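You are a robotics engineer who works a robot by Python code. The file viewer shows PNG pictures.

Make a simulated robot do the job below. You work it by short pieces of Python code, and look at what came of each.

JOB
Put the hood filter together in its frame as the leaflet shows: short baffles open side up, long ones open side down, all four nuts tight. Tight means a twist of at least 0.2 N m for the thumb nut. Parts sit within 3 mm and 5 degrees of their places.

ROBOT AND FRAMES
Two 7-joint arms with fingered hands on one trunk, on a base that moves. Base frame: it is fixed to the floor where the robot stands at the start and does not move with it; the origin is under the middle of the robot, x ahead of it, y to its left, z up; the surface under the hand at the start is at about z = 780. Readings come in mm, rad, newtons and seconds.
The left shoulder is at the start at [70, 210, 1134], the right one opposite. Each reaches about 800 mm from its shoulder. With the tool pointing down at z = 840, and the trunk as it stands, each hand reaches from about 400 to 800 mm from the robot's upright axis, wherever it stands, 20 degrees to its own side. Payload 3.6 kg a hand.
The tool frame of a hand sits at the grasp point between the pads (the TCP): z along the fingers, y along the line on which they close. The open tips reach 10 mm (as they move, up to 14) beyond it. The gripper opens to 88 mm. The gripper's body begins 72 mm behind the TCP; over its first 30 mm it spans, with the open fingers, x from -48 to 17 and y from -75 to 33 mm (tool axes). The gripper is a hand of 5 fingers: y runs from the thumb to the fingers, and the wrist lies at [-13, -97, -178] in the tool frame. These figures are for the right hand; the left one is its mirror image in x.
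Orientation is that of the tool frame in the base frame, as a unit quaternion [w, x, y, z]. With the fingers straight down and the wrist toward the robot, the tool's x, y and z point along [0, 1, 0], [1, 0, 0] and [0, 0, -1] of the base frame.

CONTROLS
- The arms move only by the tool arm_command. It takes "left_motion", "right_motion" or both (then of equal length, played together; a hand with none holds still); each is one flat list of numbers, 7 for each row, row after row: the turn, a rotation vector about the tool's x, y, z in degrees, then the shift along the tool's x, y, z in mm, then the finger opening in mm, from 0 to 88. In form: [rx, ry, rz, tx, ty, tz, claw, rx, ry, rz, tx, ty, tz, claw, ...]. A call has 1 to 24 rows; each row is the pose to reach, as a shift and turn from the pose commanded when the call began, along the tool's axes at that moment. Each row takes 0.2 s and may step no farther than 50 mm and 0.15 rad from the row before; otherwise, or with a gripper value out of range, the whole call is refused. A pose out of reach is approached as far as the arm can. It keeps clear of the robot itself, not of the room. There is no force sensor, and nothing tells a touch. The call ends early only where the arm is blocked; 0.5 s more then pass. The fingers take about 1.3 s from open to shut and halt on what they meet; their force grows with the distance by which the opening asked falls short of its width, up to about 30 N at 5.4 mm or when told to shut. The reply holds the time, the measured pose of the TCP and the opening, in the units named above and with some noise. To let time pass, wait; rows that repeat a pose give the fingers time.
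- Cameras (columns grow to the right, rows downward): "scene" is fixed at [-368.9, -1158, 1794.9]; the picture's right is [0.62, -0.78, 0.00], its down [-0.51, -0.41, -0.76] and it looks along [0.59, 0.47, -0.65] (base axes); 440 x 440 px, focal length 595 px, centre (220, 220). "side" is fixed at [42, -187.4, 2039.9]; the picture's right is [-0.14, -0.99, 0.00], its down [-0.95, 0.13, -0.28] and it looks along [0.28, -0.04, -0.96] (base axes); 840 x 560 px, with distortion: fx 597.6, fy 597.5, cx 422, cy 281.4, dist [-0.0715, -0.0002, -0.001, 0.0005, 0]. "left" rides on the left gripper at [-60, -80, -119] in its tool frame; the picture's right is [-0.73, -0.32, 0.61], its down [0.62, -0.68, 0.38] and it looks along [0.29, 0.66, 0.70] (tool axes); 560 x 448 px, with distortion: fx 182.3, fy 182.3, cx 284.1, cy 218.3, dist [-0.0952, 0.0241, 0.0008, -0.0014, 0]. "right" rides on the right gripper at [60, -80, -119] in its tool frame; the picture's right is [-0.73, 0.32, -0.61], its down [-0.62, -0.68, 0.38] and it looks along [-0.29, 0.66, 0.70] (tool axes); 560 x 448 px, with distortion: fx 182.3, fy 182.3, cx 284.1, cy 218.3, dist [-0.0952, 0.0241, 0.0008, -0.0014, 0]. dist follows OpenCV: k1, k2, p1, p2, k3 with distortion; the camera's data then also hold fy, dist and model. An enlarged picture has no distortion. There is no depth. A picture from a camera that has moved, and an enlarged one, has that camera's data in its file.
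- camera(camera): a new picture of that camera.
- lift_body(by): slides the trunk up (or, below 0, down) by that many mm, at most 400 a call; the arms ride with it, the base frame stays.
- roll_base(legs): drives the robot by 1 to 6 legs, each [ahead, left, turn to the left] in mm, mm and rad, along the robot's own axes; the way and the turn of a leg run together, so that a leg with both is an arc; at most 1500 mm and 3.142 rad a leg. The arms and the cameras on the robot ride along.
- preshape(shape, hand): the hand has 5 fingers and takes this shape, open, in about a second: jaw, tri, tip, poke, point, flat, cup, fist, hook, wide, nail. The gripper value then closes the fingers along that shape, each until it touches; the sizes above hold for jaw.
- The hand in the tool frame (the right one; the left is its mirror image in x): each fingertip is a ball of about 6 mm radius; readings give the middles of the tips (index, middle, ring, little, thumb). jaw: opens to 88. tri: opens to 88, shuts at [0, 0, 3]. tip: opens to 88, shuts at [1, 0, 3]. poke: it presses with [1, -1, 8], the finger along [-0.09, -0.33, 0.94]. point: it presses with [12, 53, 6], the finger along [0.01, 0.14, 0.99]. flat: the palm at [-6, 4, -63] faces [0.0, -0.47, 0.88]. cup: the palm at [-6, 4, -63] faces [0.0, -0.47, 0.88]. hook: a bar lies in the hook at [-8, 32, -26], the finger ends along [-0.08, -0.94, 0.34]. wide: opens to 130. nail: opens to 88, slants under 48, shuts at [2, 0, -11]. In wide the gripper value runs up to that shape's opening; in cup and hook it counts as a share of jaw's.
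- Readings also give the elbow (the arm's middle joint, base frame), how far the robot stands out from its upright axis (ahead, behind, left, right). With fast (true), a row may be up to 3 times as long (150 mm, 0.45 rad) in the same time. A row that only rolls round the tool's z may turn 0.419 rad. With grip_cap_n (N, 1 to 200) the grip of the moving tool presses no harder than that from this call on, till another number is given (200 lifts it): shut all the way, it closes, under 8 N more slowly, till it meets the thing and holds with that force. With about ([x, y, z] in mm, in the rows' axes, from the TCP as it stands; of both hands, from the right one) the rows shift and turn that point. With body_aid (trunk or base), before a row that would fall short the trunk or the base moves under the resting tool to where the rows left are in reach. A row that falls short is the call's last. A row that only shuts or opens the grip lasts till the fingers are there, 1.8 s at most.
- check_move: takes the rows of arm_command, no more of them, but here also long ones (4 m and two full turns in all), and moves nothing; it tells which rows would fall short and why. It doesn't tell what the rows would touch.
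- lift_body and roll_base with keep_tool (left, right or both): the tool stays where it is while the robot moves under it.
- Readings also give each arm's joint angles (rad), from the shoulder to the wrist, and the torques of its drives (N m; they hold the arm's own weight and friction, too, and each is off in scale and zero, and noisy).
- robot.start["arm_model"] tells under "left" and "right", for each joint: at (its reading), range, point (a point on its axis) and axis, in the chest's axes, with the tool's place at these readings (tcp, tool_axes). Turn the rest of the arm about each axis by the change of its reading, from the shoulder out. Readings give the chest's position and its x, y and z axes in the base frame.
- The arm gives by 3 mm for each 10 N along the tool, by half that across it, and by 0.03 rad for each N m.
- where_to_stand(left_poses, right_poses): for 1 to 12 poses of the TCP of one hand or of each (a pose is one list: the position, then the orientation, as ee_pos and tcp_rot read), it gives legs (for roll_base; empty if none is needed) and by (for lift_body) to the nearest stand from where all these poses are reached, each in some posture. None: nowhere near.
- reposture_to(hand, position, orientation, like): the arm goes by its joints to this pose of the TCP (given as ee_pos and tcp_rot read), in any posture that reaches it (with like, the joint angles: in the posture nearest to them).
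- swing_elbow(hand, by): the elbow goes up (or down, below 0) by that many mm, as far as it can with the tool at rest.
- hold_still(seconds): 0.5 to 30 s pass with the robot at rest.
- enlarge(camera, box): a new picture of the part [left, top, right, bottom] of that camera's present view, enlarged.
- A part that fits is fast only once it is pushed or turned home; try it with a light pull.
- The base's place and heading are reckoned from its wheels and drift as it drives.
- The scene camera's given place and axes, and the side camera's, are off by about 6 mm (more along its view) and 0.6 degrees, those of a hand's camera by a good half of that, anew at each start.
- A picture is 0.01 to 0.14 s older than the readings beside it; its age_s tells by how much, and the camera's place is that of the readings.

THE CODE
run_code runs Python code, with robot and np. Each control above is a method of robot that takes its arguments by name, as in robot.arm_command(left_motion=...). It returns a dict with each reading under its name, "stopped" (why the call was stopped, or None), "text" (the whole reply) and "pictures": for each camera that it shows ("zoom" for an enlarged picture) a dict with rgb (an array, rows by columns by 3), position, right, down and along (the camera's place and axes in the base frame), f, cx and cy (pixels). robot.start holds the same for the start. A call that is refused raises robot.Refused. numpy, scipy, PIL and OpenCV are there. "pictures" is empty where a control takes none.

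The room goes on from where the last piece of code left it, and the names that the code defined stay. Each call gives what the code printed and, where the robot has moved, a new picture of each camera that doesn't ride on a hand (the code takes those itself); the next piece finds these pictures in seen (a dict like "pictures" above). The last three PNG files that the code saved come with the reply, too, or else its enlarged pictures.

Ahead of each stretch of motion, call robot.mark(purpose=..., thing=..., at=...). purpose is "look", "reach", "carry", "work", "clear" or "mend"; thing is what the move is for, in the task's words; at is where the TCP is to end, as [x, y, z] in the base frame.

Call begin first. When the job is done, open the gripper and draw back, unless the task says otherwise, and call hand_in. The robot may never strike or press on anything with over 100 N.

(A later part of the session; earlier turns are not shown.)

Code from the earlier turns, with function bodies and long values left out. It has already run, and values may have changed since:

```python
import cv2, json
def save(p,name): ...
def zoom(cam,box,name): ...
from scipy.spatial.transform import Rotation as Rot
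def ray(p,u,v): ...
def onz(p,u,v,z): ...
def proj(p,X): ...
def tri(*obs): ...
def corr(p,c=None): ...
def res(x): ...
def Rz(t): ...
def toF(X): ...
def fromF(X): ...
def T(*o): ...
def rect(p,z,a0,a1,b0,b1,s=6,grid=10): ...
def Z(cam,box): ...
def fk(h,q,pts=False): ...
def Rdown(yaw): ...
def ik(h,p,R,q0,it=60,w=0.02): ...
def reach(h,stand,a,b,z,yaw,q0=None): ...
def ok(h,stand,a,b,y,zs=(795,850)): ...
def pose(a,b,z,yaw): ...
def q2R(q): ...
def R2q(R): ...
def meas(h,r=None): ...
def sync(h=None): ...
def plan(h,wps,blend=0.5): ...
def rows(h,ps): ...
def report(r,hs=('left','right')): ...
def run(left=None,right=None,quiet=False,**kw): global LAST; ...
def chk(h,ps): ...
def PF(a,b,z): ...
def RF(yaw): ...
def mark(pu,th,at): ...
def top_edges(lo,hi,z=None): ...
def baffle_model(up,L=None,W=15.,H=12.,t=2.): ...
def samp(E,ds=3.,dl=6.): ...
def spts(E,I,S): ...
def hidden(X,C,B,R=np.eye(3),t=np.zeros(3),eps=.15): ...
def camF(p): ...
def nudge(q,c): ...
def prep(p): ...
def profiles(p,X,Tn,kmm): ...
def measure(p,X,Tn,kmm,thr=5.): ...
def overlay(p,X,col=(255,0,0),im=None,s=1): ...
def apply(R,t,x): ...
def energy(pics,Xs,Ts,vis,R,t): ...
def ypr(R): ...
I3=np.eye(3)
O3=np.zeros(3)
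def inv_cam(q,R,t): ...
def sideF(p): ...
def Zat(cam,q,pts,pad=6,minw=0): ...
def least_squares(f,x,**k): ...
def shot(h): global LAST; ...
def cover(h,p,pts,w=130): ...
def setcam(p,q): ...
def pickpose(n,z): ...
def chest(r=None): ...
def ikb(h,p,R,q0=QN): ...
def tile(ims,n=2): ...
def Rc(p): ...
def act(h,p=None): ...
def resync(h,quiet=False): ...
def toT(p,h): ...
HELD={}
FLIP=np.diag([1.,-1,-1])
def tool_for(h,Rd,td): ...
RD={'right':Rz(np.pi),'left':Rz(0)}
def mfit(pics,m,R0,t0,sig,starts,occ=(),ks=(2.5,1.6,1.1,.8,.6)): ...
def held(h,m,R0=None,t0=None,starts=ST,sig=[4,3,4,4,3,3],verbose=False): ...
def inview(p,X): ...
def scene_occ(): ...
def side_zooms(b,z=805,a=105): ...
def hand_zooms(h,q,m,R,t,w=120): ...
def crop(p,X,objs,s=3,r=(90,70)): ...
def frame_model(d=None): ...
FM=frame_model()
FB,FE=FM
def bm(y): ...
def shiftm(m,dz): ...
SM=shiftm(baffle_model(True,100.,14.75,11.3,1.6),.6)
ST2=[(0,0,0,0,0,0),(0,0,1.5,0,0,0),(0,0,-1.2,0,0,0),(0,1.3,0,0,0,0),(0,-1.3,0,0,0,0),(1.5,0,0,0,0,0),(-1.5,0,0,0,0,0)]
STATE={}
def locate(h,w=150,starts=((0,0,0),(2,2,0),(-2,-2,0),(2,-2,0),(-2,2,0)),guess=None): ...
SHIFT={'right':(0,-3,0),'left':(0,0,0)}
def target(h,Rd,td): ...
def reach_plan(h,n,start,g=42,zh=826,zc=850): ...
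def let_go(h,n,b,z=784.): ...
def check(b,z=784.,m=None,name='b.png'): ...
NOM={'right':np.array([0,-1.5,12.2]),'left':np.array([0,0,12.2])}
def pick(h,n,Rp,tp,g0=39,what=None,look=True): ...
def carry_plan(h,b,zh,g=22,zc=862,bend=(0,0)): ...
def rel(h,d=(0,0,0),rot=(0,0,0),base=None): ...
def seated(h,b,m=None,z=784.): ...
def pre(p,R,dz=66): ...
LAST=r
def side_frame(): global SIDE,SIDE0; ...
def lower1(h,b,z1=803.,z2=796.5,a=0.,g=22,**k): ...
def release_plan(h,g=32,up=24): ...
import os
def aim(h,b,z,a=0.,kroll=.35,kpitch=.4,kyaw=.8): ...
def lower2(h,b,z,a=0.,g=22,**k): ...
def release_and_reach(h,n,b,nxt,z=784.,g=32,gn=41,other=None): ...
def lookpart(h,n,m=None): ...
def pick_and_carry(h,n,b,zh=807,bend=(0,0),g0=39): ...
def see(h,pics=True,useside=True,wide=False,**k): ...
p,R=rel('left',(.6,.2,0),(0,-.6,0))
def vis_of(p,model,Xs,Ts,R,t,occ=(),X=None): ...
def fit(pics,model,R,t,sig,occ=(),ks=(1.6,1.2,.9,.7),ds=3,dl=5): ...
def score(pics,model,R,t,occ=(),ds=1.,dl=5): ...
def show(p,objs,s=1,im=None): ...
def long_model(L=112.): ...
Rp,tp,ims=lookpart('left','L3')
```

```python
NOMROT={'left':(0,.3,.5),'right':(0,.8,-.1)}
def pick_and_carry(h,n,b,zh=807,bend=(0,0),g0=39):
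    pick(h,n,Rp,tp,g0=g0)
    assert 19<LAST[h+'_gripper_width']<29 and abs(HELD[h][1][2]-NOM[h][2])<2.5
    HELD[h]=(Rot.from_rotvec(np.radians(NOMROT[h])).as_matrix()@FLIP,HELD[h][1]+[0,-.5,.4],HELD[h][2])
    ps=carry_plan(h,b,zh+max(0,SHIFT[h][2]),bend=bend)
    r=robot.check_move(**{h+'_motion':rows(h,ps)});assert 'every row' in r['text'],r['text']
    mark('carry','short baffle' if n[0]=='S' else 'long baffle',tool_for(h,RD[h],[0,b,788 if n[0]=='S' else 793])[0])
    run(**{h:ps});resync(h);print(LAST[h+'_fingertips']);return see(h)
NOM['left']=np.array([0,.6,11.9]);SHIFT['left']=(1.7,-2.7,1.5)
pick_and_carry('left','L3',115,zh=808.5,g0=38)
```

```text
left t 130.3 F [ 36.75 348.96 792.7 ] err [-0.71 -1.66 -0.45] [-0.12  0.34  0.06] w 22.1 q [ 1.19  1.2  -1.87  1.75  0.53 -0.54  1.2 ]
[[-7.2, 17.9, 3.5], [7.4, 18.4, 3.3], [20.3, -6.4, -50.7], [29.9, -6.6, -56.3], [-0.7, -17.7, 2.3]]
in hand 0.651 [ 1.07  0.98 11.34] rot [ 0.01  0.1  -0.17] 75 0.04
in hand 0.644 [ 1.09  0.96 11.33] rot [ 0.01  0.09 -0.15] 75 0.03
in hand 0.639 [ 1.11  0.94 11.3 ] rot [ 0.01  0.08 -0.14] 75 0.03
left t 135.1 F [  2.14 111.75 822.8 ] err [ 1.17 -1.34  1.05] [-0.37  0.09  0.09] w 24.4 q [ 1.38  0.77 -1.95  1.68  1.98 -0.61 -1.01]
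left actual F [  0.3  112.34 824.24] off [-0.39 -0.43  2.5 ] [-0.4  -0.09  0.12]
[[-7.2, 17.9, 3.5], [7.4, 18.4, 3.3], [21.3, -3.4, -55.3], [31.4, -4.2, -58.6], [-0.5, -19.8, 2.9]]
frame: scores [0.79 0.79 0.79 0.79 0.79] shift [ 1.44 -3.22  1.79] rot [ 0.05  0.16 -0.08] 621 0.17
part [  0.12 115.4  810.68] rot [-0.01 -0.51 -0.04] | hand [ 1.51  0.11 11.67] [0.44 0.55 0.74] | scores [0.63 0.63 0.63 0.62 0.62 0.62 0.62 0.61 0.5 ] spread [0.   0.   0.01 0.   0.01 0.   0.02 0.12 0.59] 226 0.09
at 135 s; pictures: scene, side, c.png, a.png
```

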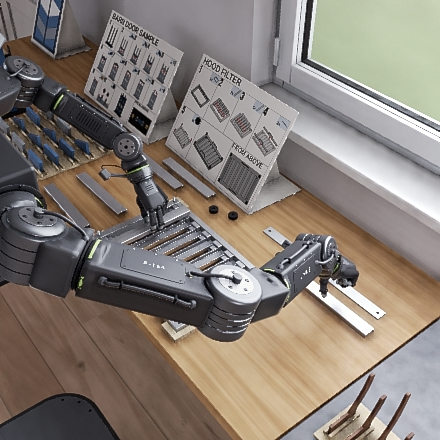

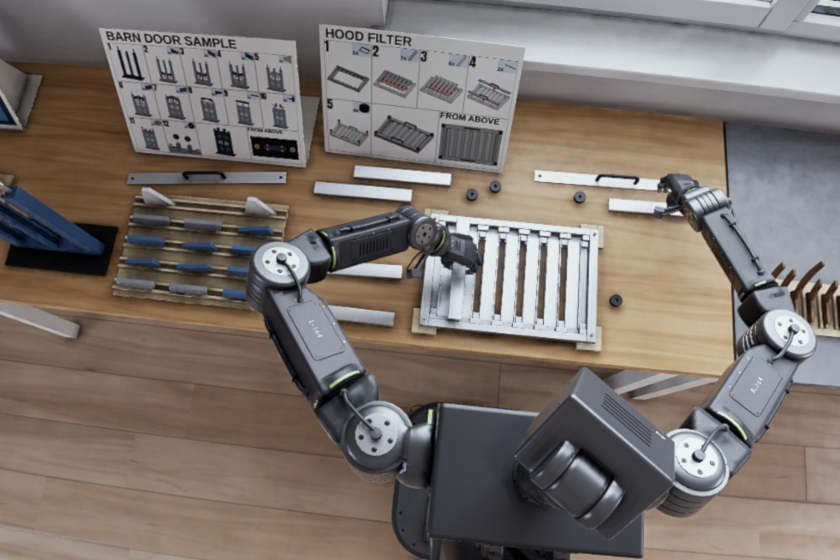

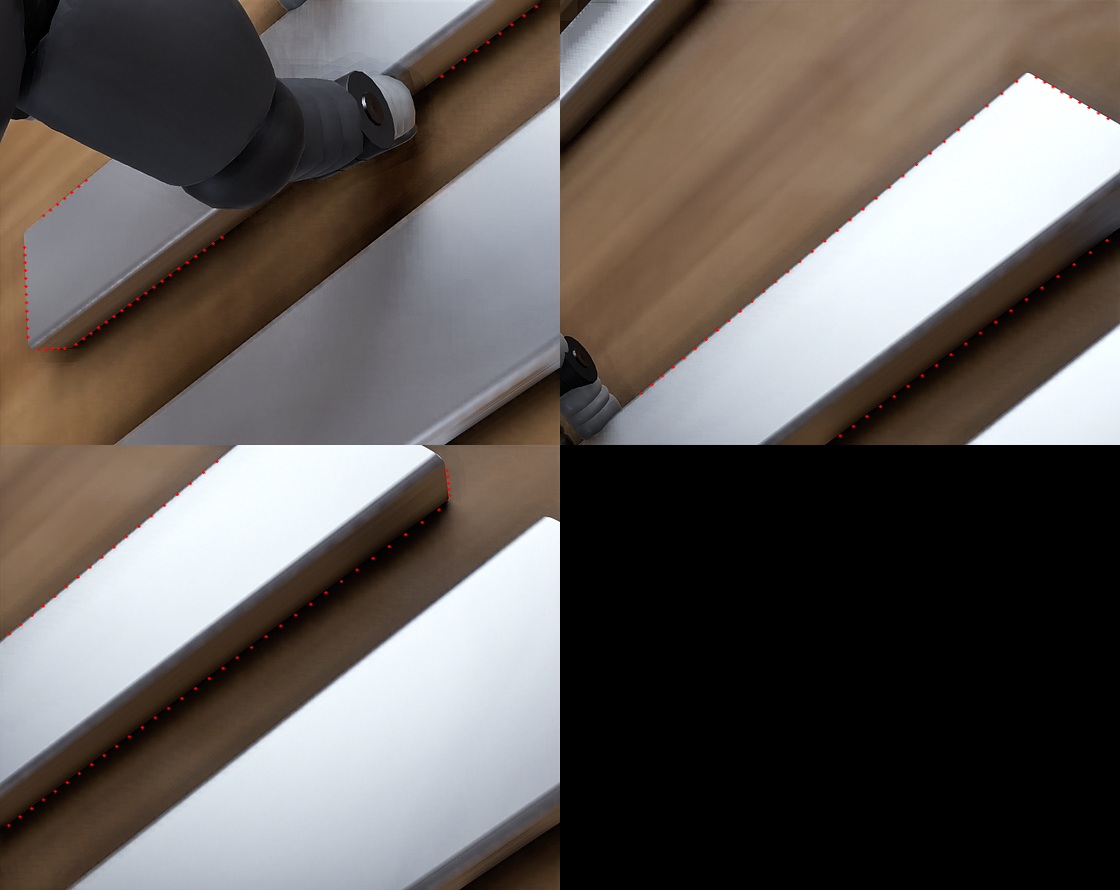

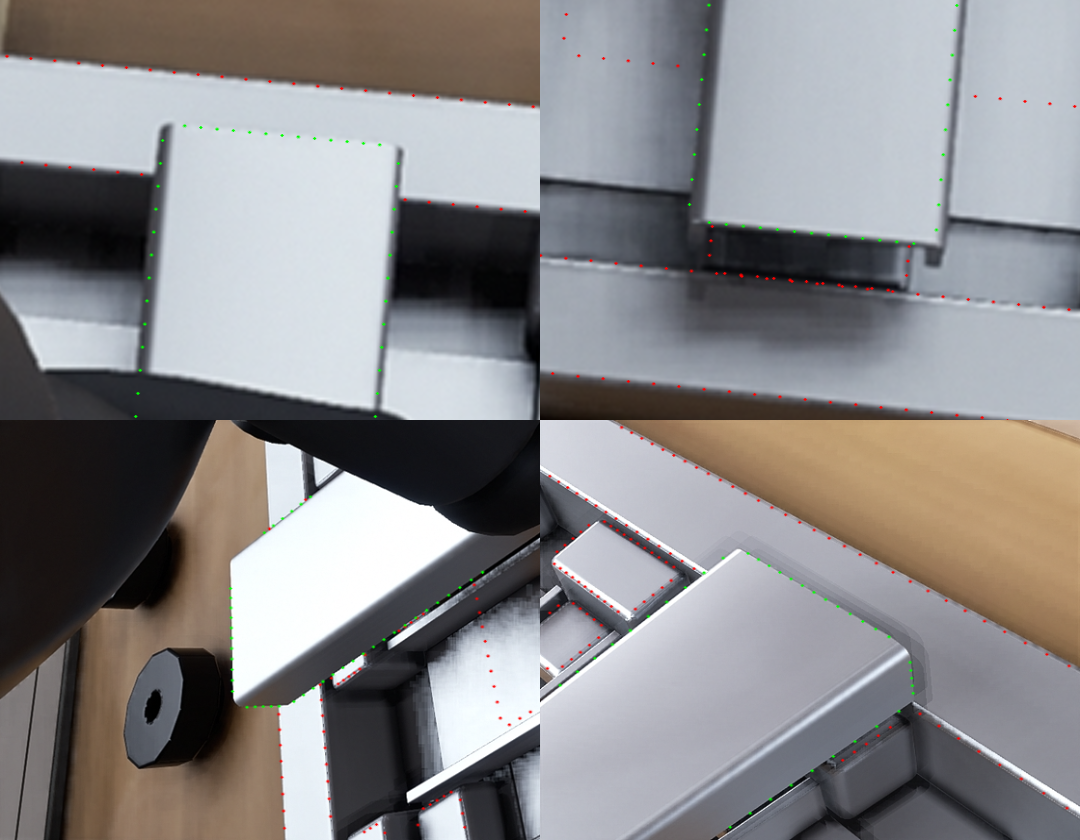

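```python
def profiles(p,X,Tn,kmm,inw=None):
    uv=proj(p,X);tn=proj(p,X+Tn*.2)-uv;ln=np.linalg.norm(tn,axis=1)+1e-9;tn/=ln[:,None];nm=np.stack([-tn[:,1],tn[:,0]],1)
    dep=(X-p['position'])@p['along'];sc=p['f']/np.maximum(dep,1)
    Hh,Ww=p['rgb'].shape[:2];ins=(dep>20)&(uv[:,0]>6)&(uv[:,0]<Ww-7)&(uv[:,1]>6)&(uv[:,1]<Hh-7)&(ln/.2>.25*sc)
    k=np.maximum(kmm*sc,2.0);off=np.linspace(-1,1,41)[None]*k[:,None];img=prep(p)
    def S(o):
        acc=0
        for w in (-2,0,2):
            xy=(uv[:,None]+nm[:,None]*o[...,None]+tn[:,None]*w).astype(np.float32)
            acc=acc+cv2.remap(img,xy[...,0],xy[...,1],cv2.INTER_LINEAR,borderMode=cv2.BORDER_REPLICATE)
        return acc/3
    A,Bq=S(off+.8),S(off-.8);G=np.sqrt(((A-Bq)**2).mean(2))
    if inw is not None:
        sg=np.sign(((proj(p,X+inw)-uv)*nm).sum(1))*(np.abs(inw).sum(1)>0);G=G*((A-Bq).mean(2)*sg[:,None]>=0)
    return uv,nm,sc,ins,off,G,np.maximum(A,Bq).mean(2)
def measure(p,X,Tn,kmm,thr=5.,inw=None):
    uv,nm,sc,ins,off,G,br=profiles(p,X,Tn,kmm,inw)
    pk=np.zeros_like(G,bool);pk[:,1:-1]=(G[:,1:-1]>=G[:,:-2])&(G[:,1:-1]>G[:,2:])
    Sx=np.where(pk,np.sqrt(G)*np.exp(-.5*(np.linspace(-1,1,41)/.7)**2),0);j=Sx.argmax(1);r=np.arange(len(X))
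    okk=ins&(Sx[r,j]>0)&(G[r,j]>thr)&(br[r,j]>45)
    return okk,uv+nm*off[r,j][:,None],nm,sc,np.minimum(1,G[r,j]/15)
def inward(p,model,Xs,Ts,R): return model[3](p,Xs,Ts)@R.T if len(model)>3 else None
def fit(pics,model,R,t,sig,occ=(),ks=(1.6,1.2,.9,.7),ds=3,dl=5):
    B,E=model[:2];Xs,Ts=spts(E,*samp(E,ds,dl));sig=np.array(sig,float);x=np.zeros(6);R=np.array(R,float);t=np.array(t,float)
    c=(B[:,0].min(0)+B[:,1].max(0))/2;tc0=t+R@c
    def ps(x): R2,t2=apply(R,tc0,x);return R2,t2-R2@c
    for k in ks:
        Rc_,tc=ps(x);M=[]
        for p in pics:
            v=vis_of(p,model,Xs,Ts,Rc_,tc,occ)
            if v.sum()==0: continue
            o,tg,nm,sc,w=measure(p,Xs[v]@Rc_.T+tc,Ts[v]@Rc_.T,k,inw=inward(p,model,Xs[v],Ts[v],Rc_));M.append((p,Xs[v][o],tg[o],nm[o],sc[o],w[o]))
        def rs(x):
            Rc_,tc=ps(x)
            return np.concatenate([((proj(p,X@Rc_.T+tc)-tg)*nm).sum(1)/sc*w/.25 for p,X,tg,nm,sc,w in M if len(X)]+[np.repeat(x/sig,9)])
        s=least_squares(rs,x,loss='cauchy' if k<1 else 'soft_l1');x=s.x
    J=s.jac;sd=np.sqrt(np.diag(np.linalg.pinv(J.T@J)))
    return *ps(x),dict(n=len(s.fun)-54,med=round(float(np.median(np.abs(s.fun[:-54]))*.25),2),sd=sd.round(2),x=x.round(2))
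def score(pics,model,R,t,occ=(),ds=1.,dl=5):
    B,E=model[:2];Xs,Ts=spts(E,*samp(E,ds,dl));X=Xs@R.T+t;tot=0;n=0
    for p in pics:
        i=np.where(vis_of(p,model,Xs,Ts,R,t,occ))[0]
        if not len(i): continue
        uv,nm,sc,ins,off,G,br=profiles(p,X[i],Ts[i]@R.T,1.0,inward(p,model,Xs[i],Ts[i],R))
        g=G[:,16:25].max(1);tot+=((g/(g+8))*(g/(G.max(1)+1e-6))*ins).sum();n+=ins.sum()
    return tot/max(n,1)
def long_model(L=112.):
    B=np.array([((-L,-14.5,10),(L,14.5,11.5)),((-L,-13.4,10),(L,13.4,11.95)),((-L,-14.9,.1),(L,-13,10.4)),((-L,13,.1),(L,14.9,10.4))],float);E=[]
    for s in (1,-1):
        E+=[((-L,s*14.5,11.5),(L,s*14.5,11.5)),((-L,s*13.9,11.85),(L,s*13.9,11.85)),((-L,s*14.9,.1),(L,s*14.9,.1)),((s*L,-14,11.95),(s*L,14,11.95)),((s*L,14.9,0),(s*L,14.9,11)),((s*L,-14.9,0),(s*L,-14.9,11))]
    def rule(p,X,T,C):
        lng=np.abs(T[:,0])>.9;top=X[:,2]>6;near=np.sign(X[:,1])==np.sign(C[1]);vert=np.abs(T[:,2])>.9;flat=lng&(X[:,2]>11.7)
        if p['cam']=='side': return (flat|~lng)&~vert
        return ~(lng&(top==near))&~(vert&~near)&~flat
    def pol(p,X,T):
        o=np.zeros_like(X)
        if p['cam']=='side': o[:,1]=-np.sign(X[:,1])*(np.abs(T[:,0])>.9)
        return o
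    return B,np.array(E,float),rule,pol
LM=long_model();HELD['left']=(*HELD['left'][:2],LM)
see('left')
```

```text
frame: scores [0.79 0.79 0.79 0.79 0.79] shift [ 1.45 -3.22  1.78] rot [ 0.05  0.16 -0.08] 624 0.17
part [  0.03 115.28 810.4 ] rot [ 2.19 -0.65  0.1 ] | hand [ 1.43  0.23 11.97] [2.64 0.71 0.6 ] | scores [0.64 0.63 0.63 0.63 0.63 0.63 0.63 0.63 0.63] spread [0.   0.01 0.02 0.02 0.02 0.02 0.03 0.02 0.04] 232 0.14
at 135 s; pictures: a.png
```

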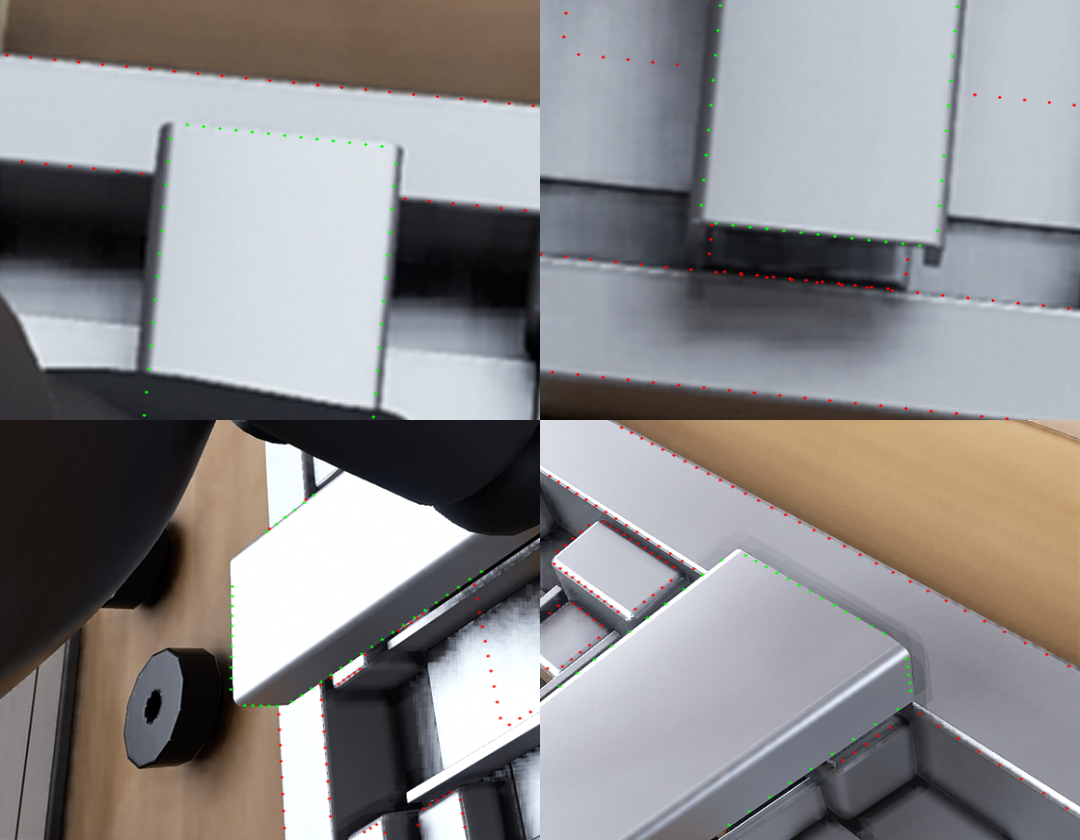

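```python
def see(h,pics=True,useside=True,wide=False,**k):
    S_=locate(h,**k);Rh,th,m=HELD[h];sig=[3,3,3,2,2,2]
    if m is LM:
        rv=Rot.from_matrix(Rh@FLIP.T).as_rotvec();rv[0]=0;Rh=Rot.from_rotvec(rv).as_matrix()@FLIP;sig[3]=.15
    R0,t0=S_['R']@Rh,S_['P']+S_['R']@th
    hz=hand_zooms(h,S_['q'],m,R0,t0);sz=side_zooms(t0[1],t0[2]) if useside else []
    oc=scene_occ()+[(FB[[0,2]],I3,O3)] if t0[2]<795 else scene_occ()
    o=mfit(hz+sz,m,R0,t0,sig,ST2+[(0,0,0,0,0,1),(0,0,0,0,0,-1)],occ=oc)
    if wide or o[0][0]<.55:
        o+=mfit(hz+sz,m,R0,t0,sig,[(0,0,0,0,p_,y_) for y_ in (-3,-2,-1.4,1.4,2,3) for p_ in (-1,0,1)],occ=oc);o.sort(key=lambda k:-k[0]);o=o[:8]
    sc,R,t,inf=o[0];S_['Rb'],S_['tb']=R,t;HELD[h]=(S_['R'].T@R,S_['R'].T@(t-S_['P']),m)
    print('part',t,'rot',np.degrees(Rot.from_matrix(R@RD[h].T).as_rotvec()),'| hand',HELD[h][1],np.degrees(Rot.from_matrix(HELD[h][0]@FLIP.T).as_rotvec()),'| scores',np.array([k[0] for k in o]),'spread',np.array([np.linalg.norm(k[2]-t) for k in o]),inf['n'],inf['med'])
    if pics:
        ob=[(FM,I3,O3),(m,R,t)];L=m[0][:,1,0].max();ims=[]
        for s_,z in zip((1,-1),sz): ims.append(crop(z,t+[s_*(L-5),0,0],ob))
        for s_ in (1,-1):
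            X=t+[s_*(L-3),0,4];z=setcam(Zat(h,S_['q'],[X]),S_['q']);ims.append(cv2.resize(show(z,ob),(540,420)))
        save(tile(ims),'a.png')
    return R,t
see('left',pics=False)
def lowerL(h,b,z=803.3,a=0.,**k):
    p,R=aim(h,b,z,a,**k);z0=STATE[h]['tb'][2]
    run(**{h:[(p+[0,0,(z0-z)*.45],R,22),(p,R,22)]});return see(h)
lowerL('left',115.,kpitch=.6)
```

```text
frame: scores [0.79 0.79 0.79 0.79 0.79] shift [ 1.45 -3.21  1.79] rot [ 0.05  0.17 -0.08] 629 0.17
part [ -0.52 114.82 810.02] rot [-0.43 -1.1   0.25] | hand [ 0.87  0.67 12.33] [0.02 1.14 0.45] | scores [0.58 0.58 0.58 0.58 0.58 0.58 0.58 0.58 0.58] spread [0.   0.01 0.   0.01 0.01 0.01 0.01 0.01 0.01] 229 0.11
left t 136.1 F [  2.11 112.26 815.4 ] err [ 1.05 -0.48 -2.13] [ 0.14  0.01 -0.06] w 24.3 q [ 1.36  0.76 -1.94  1.65  2.   -0.62 -1.03]
frame: scores [0.78 0.78 0.78 0.78 0.78] shift [ 2.2  -3.2   0.06] rot [ 0.07  0.3  -0.09] 627 0.18
part [ -0.53 114.75 802.97] rot [-0.08 -0.09 -0.6 ] | hand [ 0.7   0.61 12.19] [0.02 0.82 0.99] | scores [0.62 0.61 0.61 0.61 0.61 0.61 0.61 0.61 0.61] spread [0.   0.01 0.01 0.01 0.02 0.01 0.01 0.01 0.01] 225 0.09
at 136 s; pictures: scene, side, a.png
```

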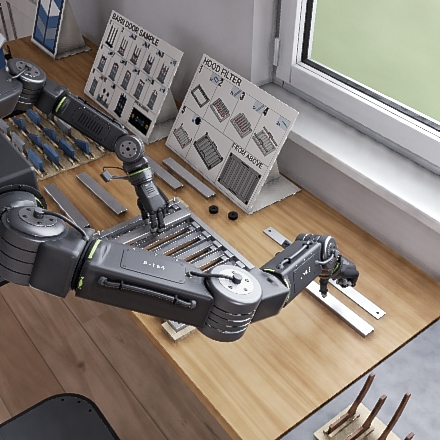

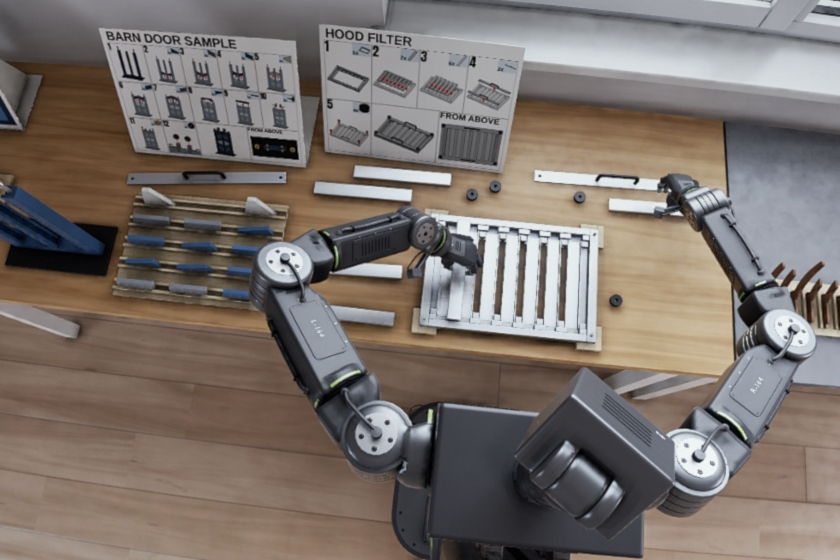

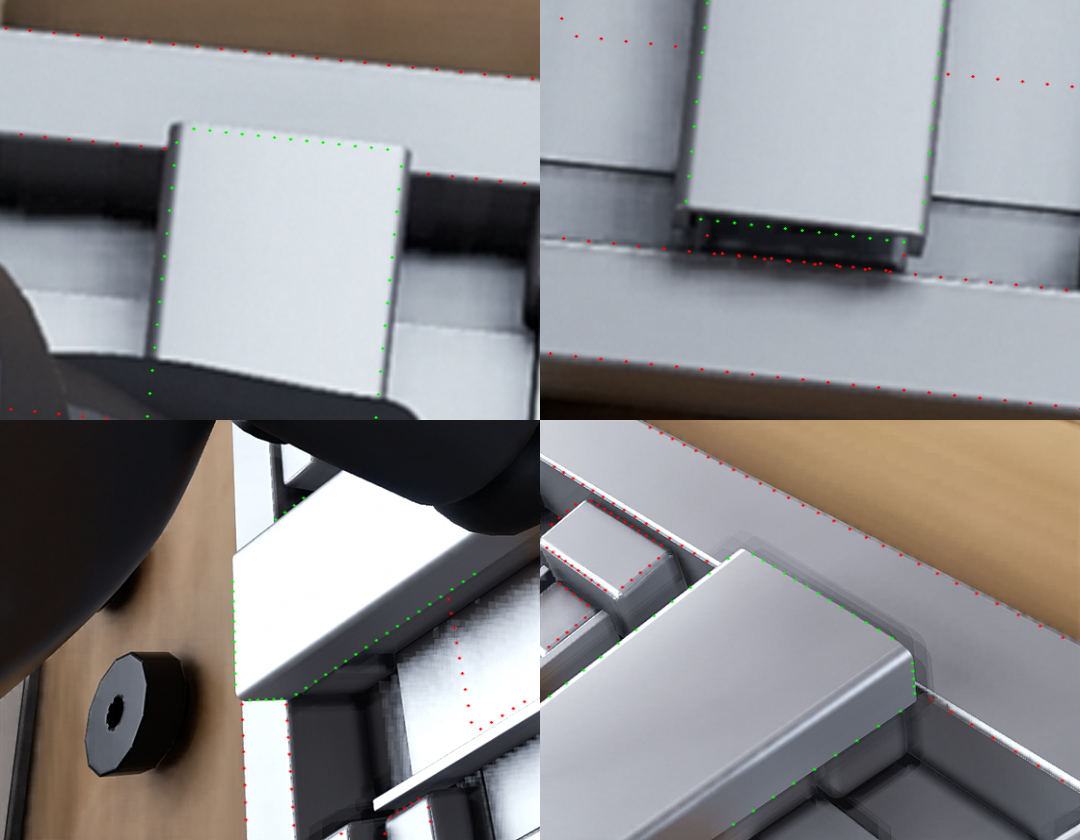

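```python
def lower3(h,b,z,a=0.,g=22,**k):
    S_=STATE[h];z0=S_['tb'][2];k.setdefault('kroll',0)
    p1,R=aim(h,b,z0-.4,a,**k);p,R=aim(h,b,z,a,**k);print(LAST[h+'_joint torques'])
    run(**{h:[(p1*(1-s)+p*s,R,g) for s in (0,.16,.36,.65,1)]});print(LAST[h+'_joint torques']);return see(h)
lower3('left',115.,791.8,a=-.5,kyaw=.6)
```

```text
[14.18, 0.33, 6.81, 0.87, 0.43, 0.28, -0.01]
left t 137.8 F [  1.99 112.34 804.6 ] err [ 0.9  -0.58 -1.76] [ 0.14 -0.03 -0.08] w 22.7 q [ 1.33  0.75 -1.94  1.62  1.99 -0.61 -1.04]
[14.26, 0.48, 6.72, 0.97, 0.44, 0.29, -0.01]
frame: scores [0.78 0.78 0.78 0.78 0.77] shift [ 2.96 -2.4  -0.13] rot [ 0.12  0.36 -0.09] 691 0.19
part [  0.84 114.95 790.92] rot [-0.06  0.05  0.29] | hand [ 2.    1.   12.75] [0.01 0.74 0.55] | scores [0.62 0.62 0.62 0.62 0.62 0.62 0.6  0.6  0.6 ] spread [0.   0.   0.   0.01 0.   0.01 1.41 1.38 2.71] 200 0.06
at 138 s; pictures: scene, side, a.png
```

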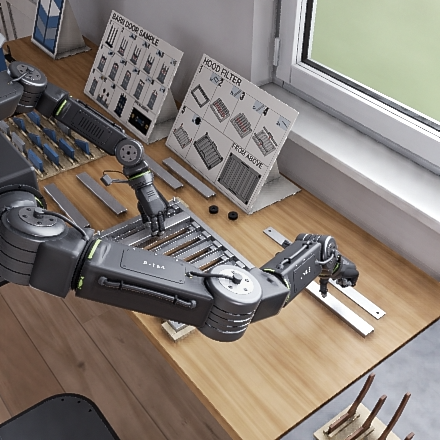

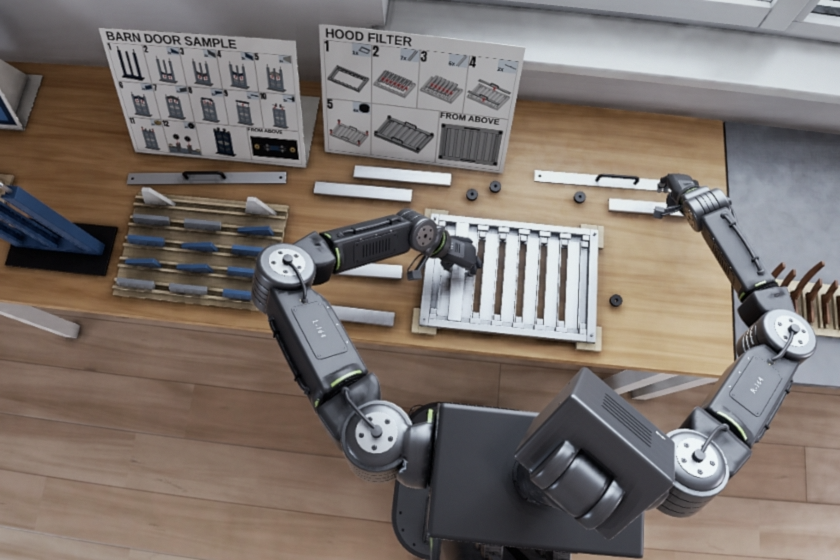

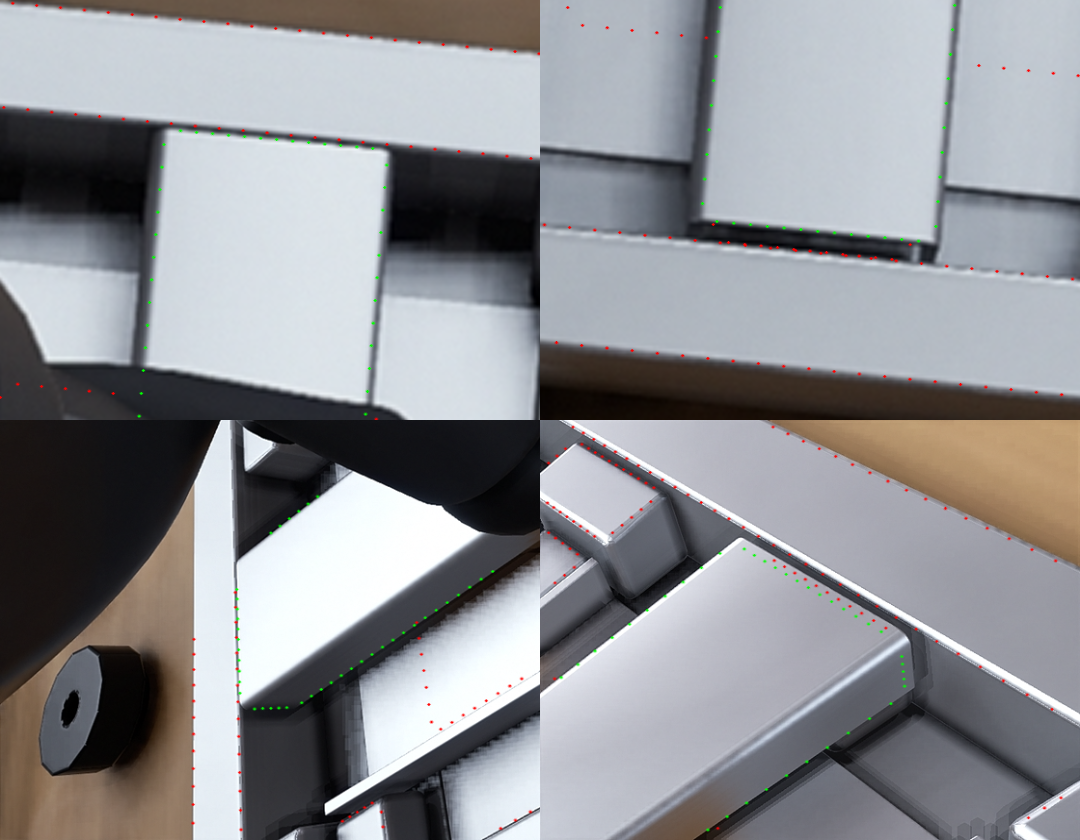

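```python
ZL=790.4
def check(b,z=784.,m=None,name='b.png'):
    m=m or SM;sz=side_zooms(b,z+6);st=[(0,0,0,0,0,0),(0,1,0,0,0,0),(0,-1,0,0,0,0)]
    o=mfit(sz,m,I3,np.array([0,b,z]),[3,3,.02,.02,.02,1],st,occ=[(FB,I3,O3)] if m is SM else ());sc,R,t,inf=o[0];print('lies at',t,ypr(R),'score %.2f'%sc,inf['med'])
    ob=[(m,R,t)];L=m[0][:,1,0].max()-5
    if name: save(tile([crop(zz,t+[s_*L,0,0],ob) for s_,zz in zip((1,-1),sz)]),name)
release_and_reach('left','L3',115,'L2',z=ZL,gn=40)
Rp,tp,ims=lookpart('left','L2');save(tile(ims),'a.png');check(115,ZL,LM)
```

```text
left t 143.0 F [-13.62 349.87 824.  ] err [ 1.06 -0.71 -2.  ] [ 0.12  0.39 -0.25] w 37.7 q [ 1.19  1.37 -1.85  2.01  0.45 -0.68  1.29]
left actual F [-12.53 350.97 825.23] off [ 2.28  0.66 -0.77] [ 0.06  0.32 -0.21]
L2 seen [-13.57 350.79 781.39] [91.82 -0.    0.  ] d [1.25 0.48 0.59] 86 0.04 scores [0.76 0.76 0.76 0.76 0.76 0.76 0.76 0.43 0.43] spread [0.   0.01 0.   0.01 0.01 0.   0.01 3.33 3.34]
lies at [  0.71 115.02 790.4 ] [ 0.09 -0.    0.  ] score 0.89 0.14
at 143 s; pictures: scene, side, a.png, b.png
```

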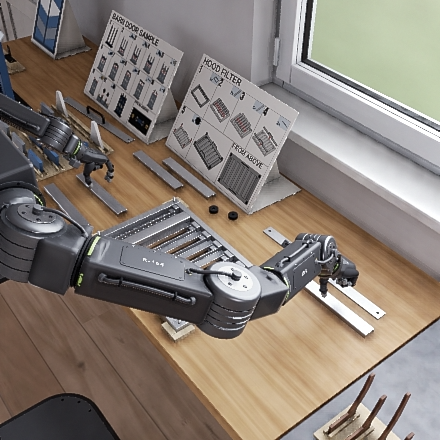

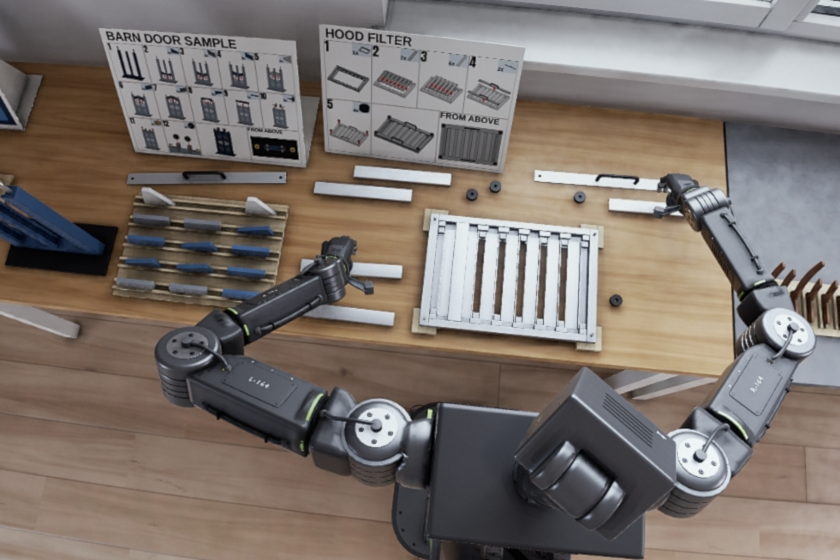

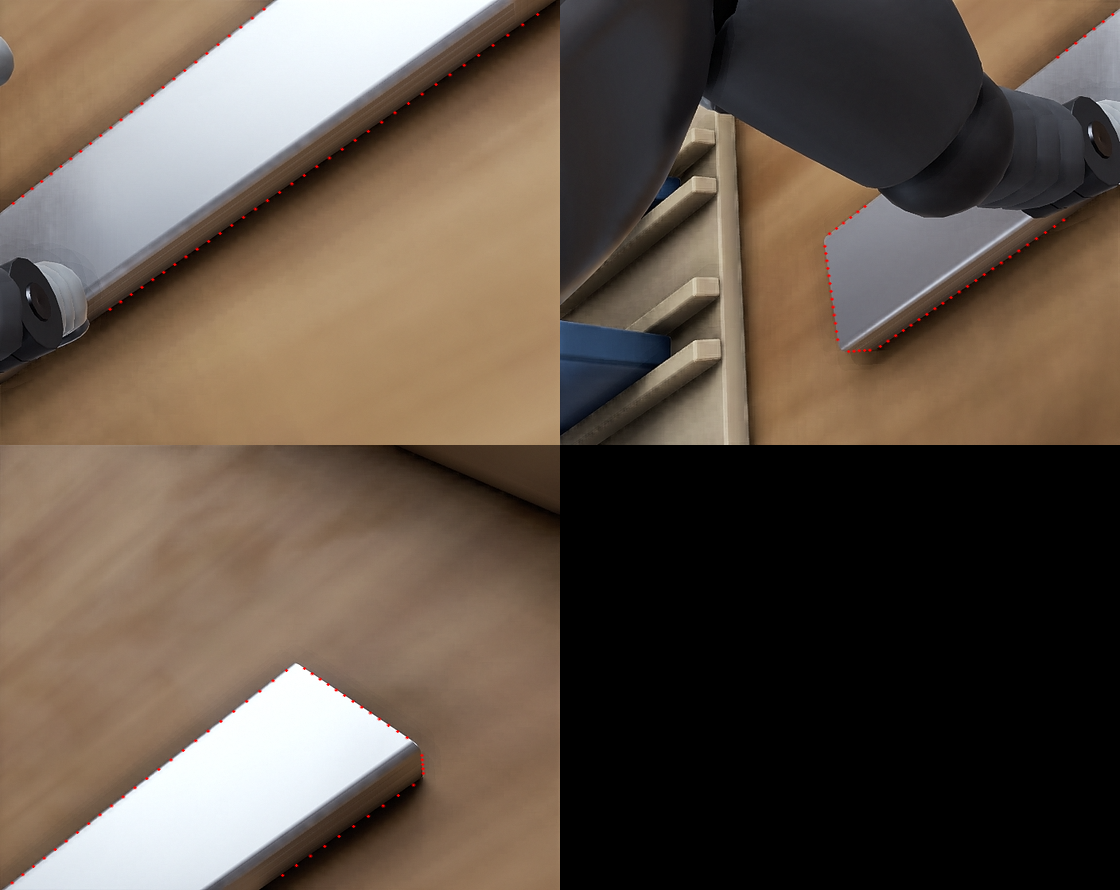

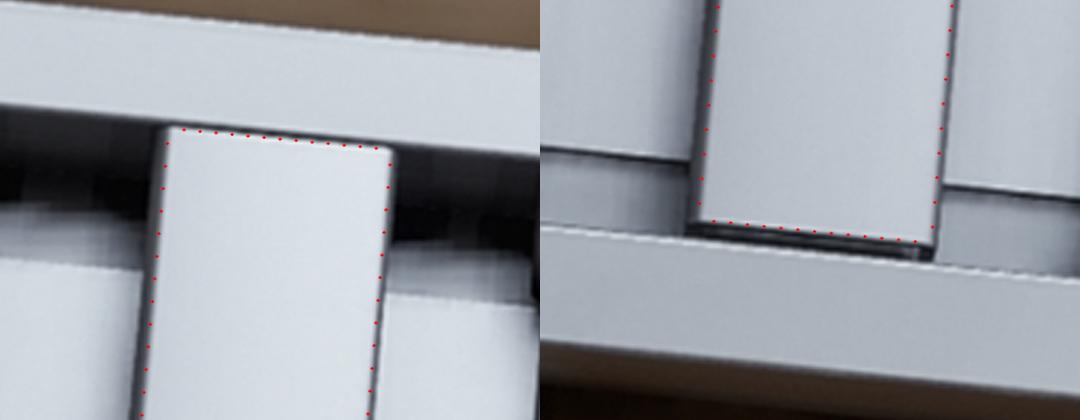

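```python
NOMROT['left']=(0,.6,.65);SHIFT['left']=(2,-2.8,1.)
pick_and_carry('left','L2',69,zh=808);os.remove('c.png')
```

```text
left t 145.3 F [-15.36 350.68 793.  ] err [-1.18  0.19 -0.29] [ 0.06 -0.25 -0.2 ] w 22.6 q [ 1.1   1.32 -1.84  1.94  0.3  -0.64  1.41]
[[-8.2, 17.9, 2.8], [7.2, 17.8, 3.9], [21.4, -6.2, -50.4], [29.9, -7.3, -54.5], [0.2, -19.1, 2.1]]
in hand 0.711 [-0.47  0.68 11.26] rot [0.01 0.08 0.59] 78 0.05
in hand 0.707 [-0.46  0.66 11.25] rot [0.01 0.07 0.59] 77 0.05
in hand 0.704 [-0.45  0.65 11.24] rot [0.01 0.06 0.6 ] 76 0.05
left t 149.1 F [  1.84  64.73 821.3 ] err [-1.12 -1.43  0.65] [-0.1  -0.24 -0.06] w 24.4 q [ 1.35  0.65 -1.93  1.64  1.87 -0.58 -0.85]
left actual F [  1.71  66.03 821.1 ] off [-0.88 -0.36  0.45] [ 0.01 -0.14 -0.01]
[[-8.2, 17.9, 2.8], [8.4, 18.1, 3.0], [21.6, -3.6, -55.0], [31.0, -5.0, -59.5], [1.0, -20.0, 2.0]]
frame: scores [0.73 0.73 0.72 0.66 0.66] shift [ 2.38 -1.54  2.06] rot [ 0.08  0.26 -0.08] 493 0.13
part [ -1.85  67.01 806.79] rot [-0.04  0.12  0.66] | hand [-0.95  0.56 12.15] [0.03 0.09 0.06] | scores [0.61 0.6  0.59 0.59 0.59 0.59 0.59 0.59 0.59] spread [0.   1.23 1.24 1.18 1.17 1.17 1.18 1.18 1.17] 237 0.09
at 149 s; pictures: scene, side, a.png
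```

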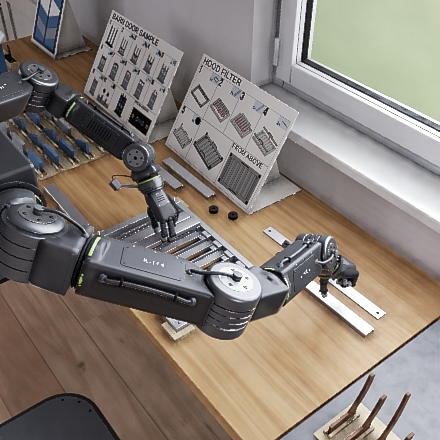

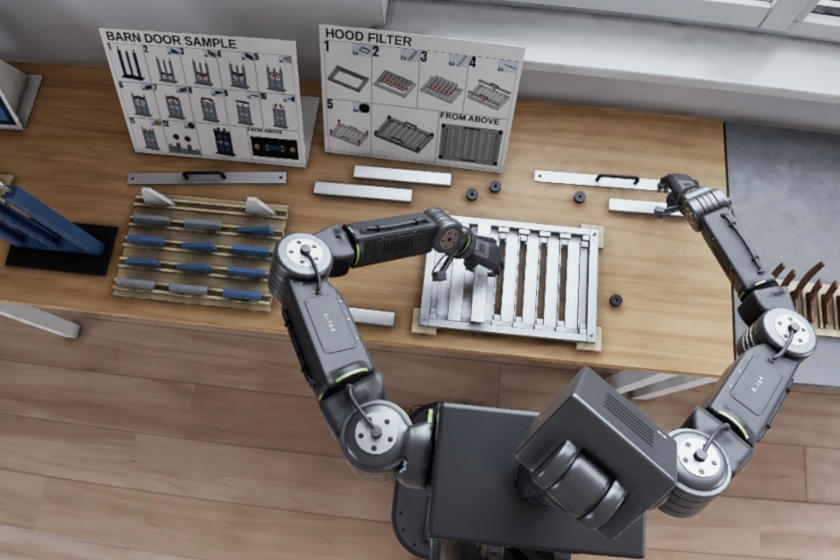

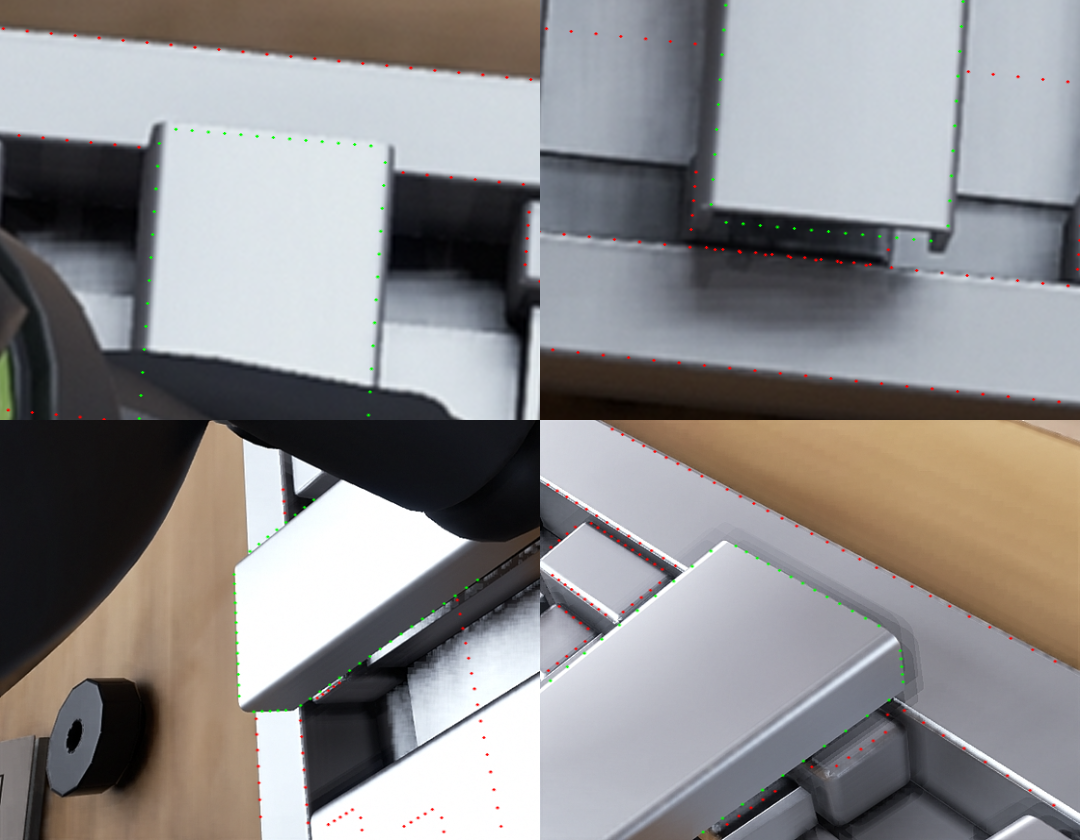

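```python
_see2=see
def see(h,pics=True,**k):
    R,t=_see2(h,pics=False,**k);S_=STATE[h];m=HELD[h][2];sz=side_zooms(t[1],t[2])
    o=mfit(sz,m,R,t,[3,3,.02,.02,.02,1],[(0,0,0,0,0,0),(1.2,0,0,0,0,0),(-1.2,0,0,0,0,0)],ks=(1.6,1.1,.8,.6));sc,R2,t2,inf=o[0]
    print('side only',t2,np.degrees(Rot.from_matrix(R2@RD[h].T).as_rotvec()),np.array([k[0] for k in o]),inf['n'],inf['med'])
    if np.linalg.norm(t2-t)<2.2: R,t=R2,t2;S_['Rb'],S_['tb']=R,t
    if pics:
        ob=[(FM,I3,O3),(m,R,t)];L=m[0][:,1,0].max();ims=[crop(z,t+[s_*(L-5),0,0],ob) for s_,z in zip((1,-1),sz)]
        for s_ in (1,-1):
            z=setcam(Zat(h,S_['q'],[t+[s_*(L-3),0,4]]),S_['q']);ims.append(cv2.resize(show(z,ob),(540,420)))
        save(tile(ims),'a.png')
    return R,t
see('left',pics=False)
lowerL('left',69.,z=803.5,kyaw=.45,kpitch=.3)
```

```text
frame: scores [0.73 0.73 0.73 0.67 0.67] shift [ 2.38 -1.55  2.06] rot [ 0.08  0.25 -0.07] 491 0.13
part [ -0.98  66.96 807.6 ] rot [-0.04  0.93  0.54] | hand [-0.09  0.63 11.35] [ 0.03 -0.72  0.18] | scores [0.62 0.62 0.62 0.62 0.62 0.62 0.62 0.62 0.62] spread [0.   0.01 0.01 0.   0.   0.   0.   0.01 0.01] 205 0.09
side only [ -0.98  66.94 807.6 ] [-0.04  0.93  0.54] [0.64 0.64 0.64] 124 0.11
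left t 150.1 F [  2.58  66.76 815.4 ] err [-0.32 -1.29 -1.6 ] [0.11 0.38 0.32] w 23.5 q [ 1.34  0.65 -1.93  1.63  1.88 -0.58 -0.87]
frame: scores [0.72 0.72 0.72 0.71 0.67] shift [ 1.72 -3.15  1.88] rot [ 0.12  0.21 -0.14] 500 0.14
part [ -0.04  69.08 803.63] rot [-0.08  0.7   0.86] | hand [-0.14  0.69 11.39] [ 0.02 -0.62 -0.06] | scores [0.58 0.58 0.58 0.58 0.58 0.58 0.58 0.58 0.58] spread [0.   0.02 0.01 0.01 0.02 0.02 0.02 0.03 0.02] 200 0.11
side only [ -0.    69.02 803.63] [-0.08  0.7   0.83] [0.63 0.63 0.63] 121 0.1
at 150 s; pictures: scene, side, a.png
```

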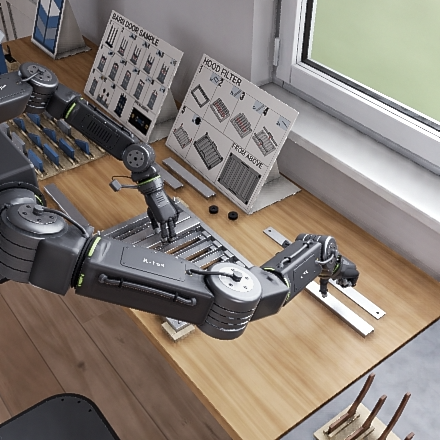

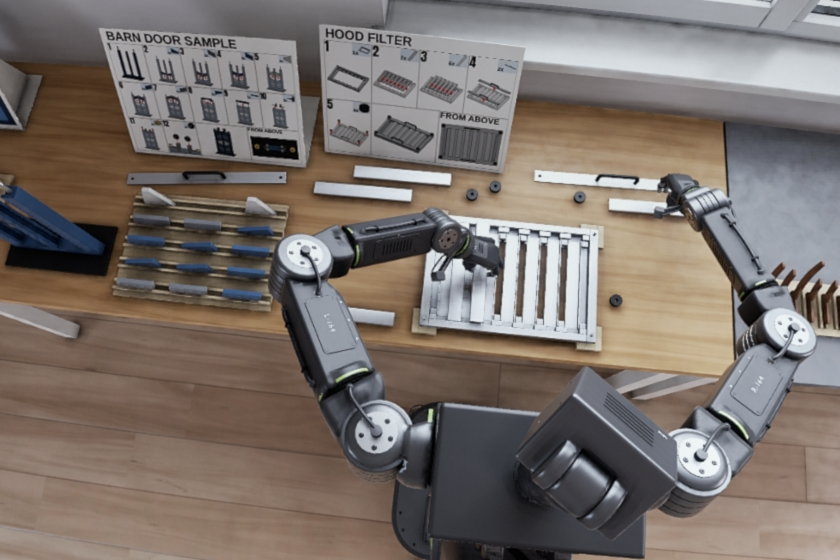

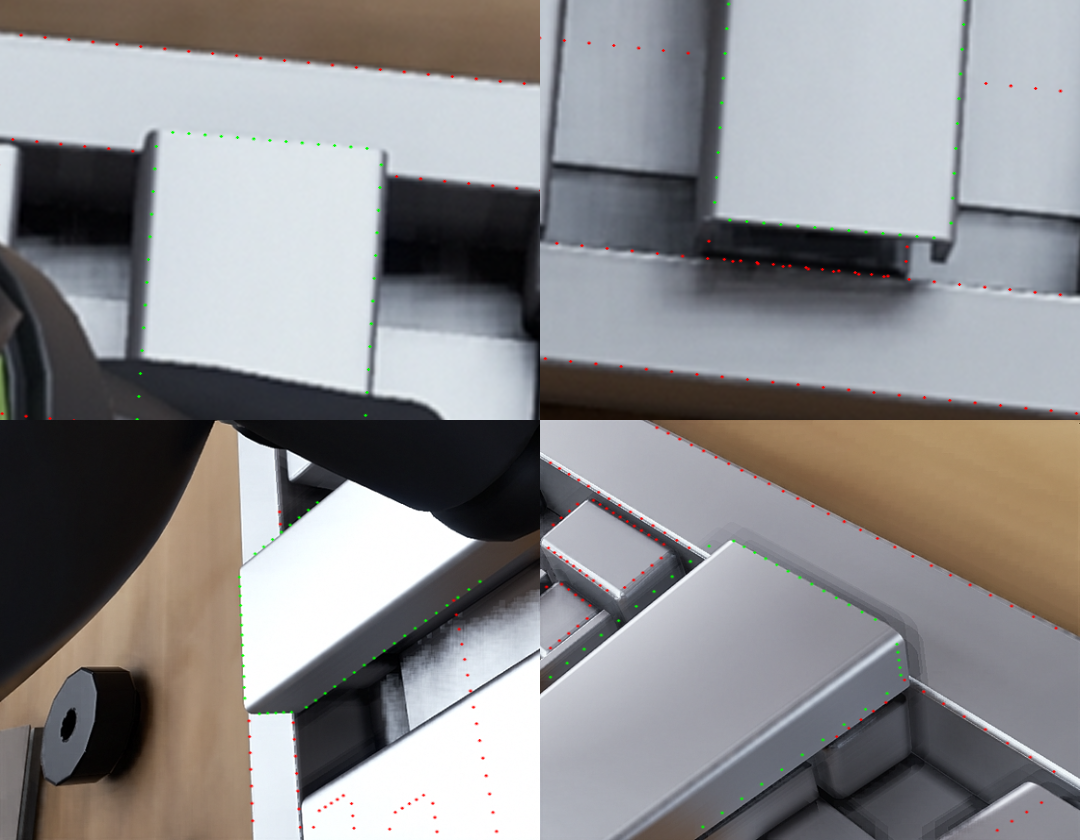

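```python
lower3('left',69.,793.,a=.1,kyaw=.85,kpitch=.2)
```

```text
[15.69, 0.39, 6.76, 1.43, 0.31, 0.41, -0.02]
left t 151.8 F [  2.46  67.66 805.9 ] err [-0.24 -0.38 -0.47] [-0.04 -0.15  0.1 ] w 24.8 q [ 1.31  0.64 -1.92  1.6   1.88 -0.57 -0.91]
[15.3, 0.56, 6.6, 1.36, 0.3, 0.43, 0.02]
frame: scores [0.78 0.78 0.78 0.69 0.69] shift [ 2.66 -2.1   1.12] rot [-0.01  0.29 -0.01] 531 0.16
part [ -1.55  68.96 792.1 ] rot [ 0.01 -0.46  0.44] | hand [-1.84  0.7  12.02] [ 0.01  0.14 -0.55] | scores [0.59 0.57 0.57 0.57 0.57 0.57 0.57 0.57 0.57] spread [0.   1.95 1.95 1.95 1.95 1.95 1.95 1.96 1.95] 185 0.09
side only [  0.08  68.88 792.1 ] [ 0.01 -0.46  0.32] [0.54 0.52 0.52] 96 0.09
at 152 s; pictures: scene, side, a.png
```

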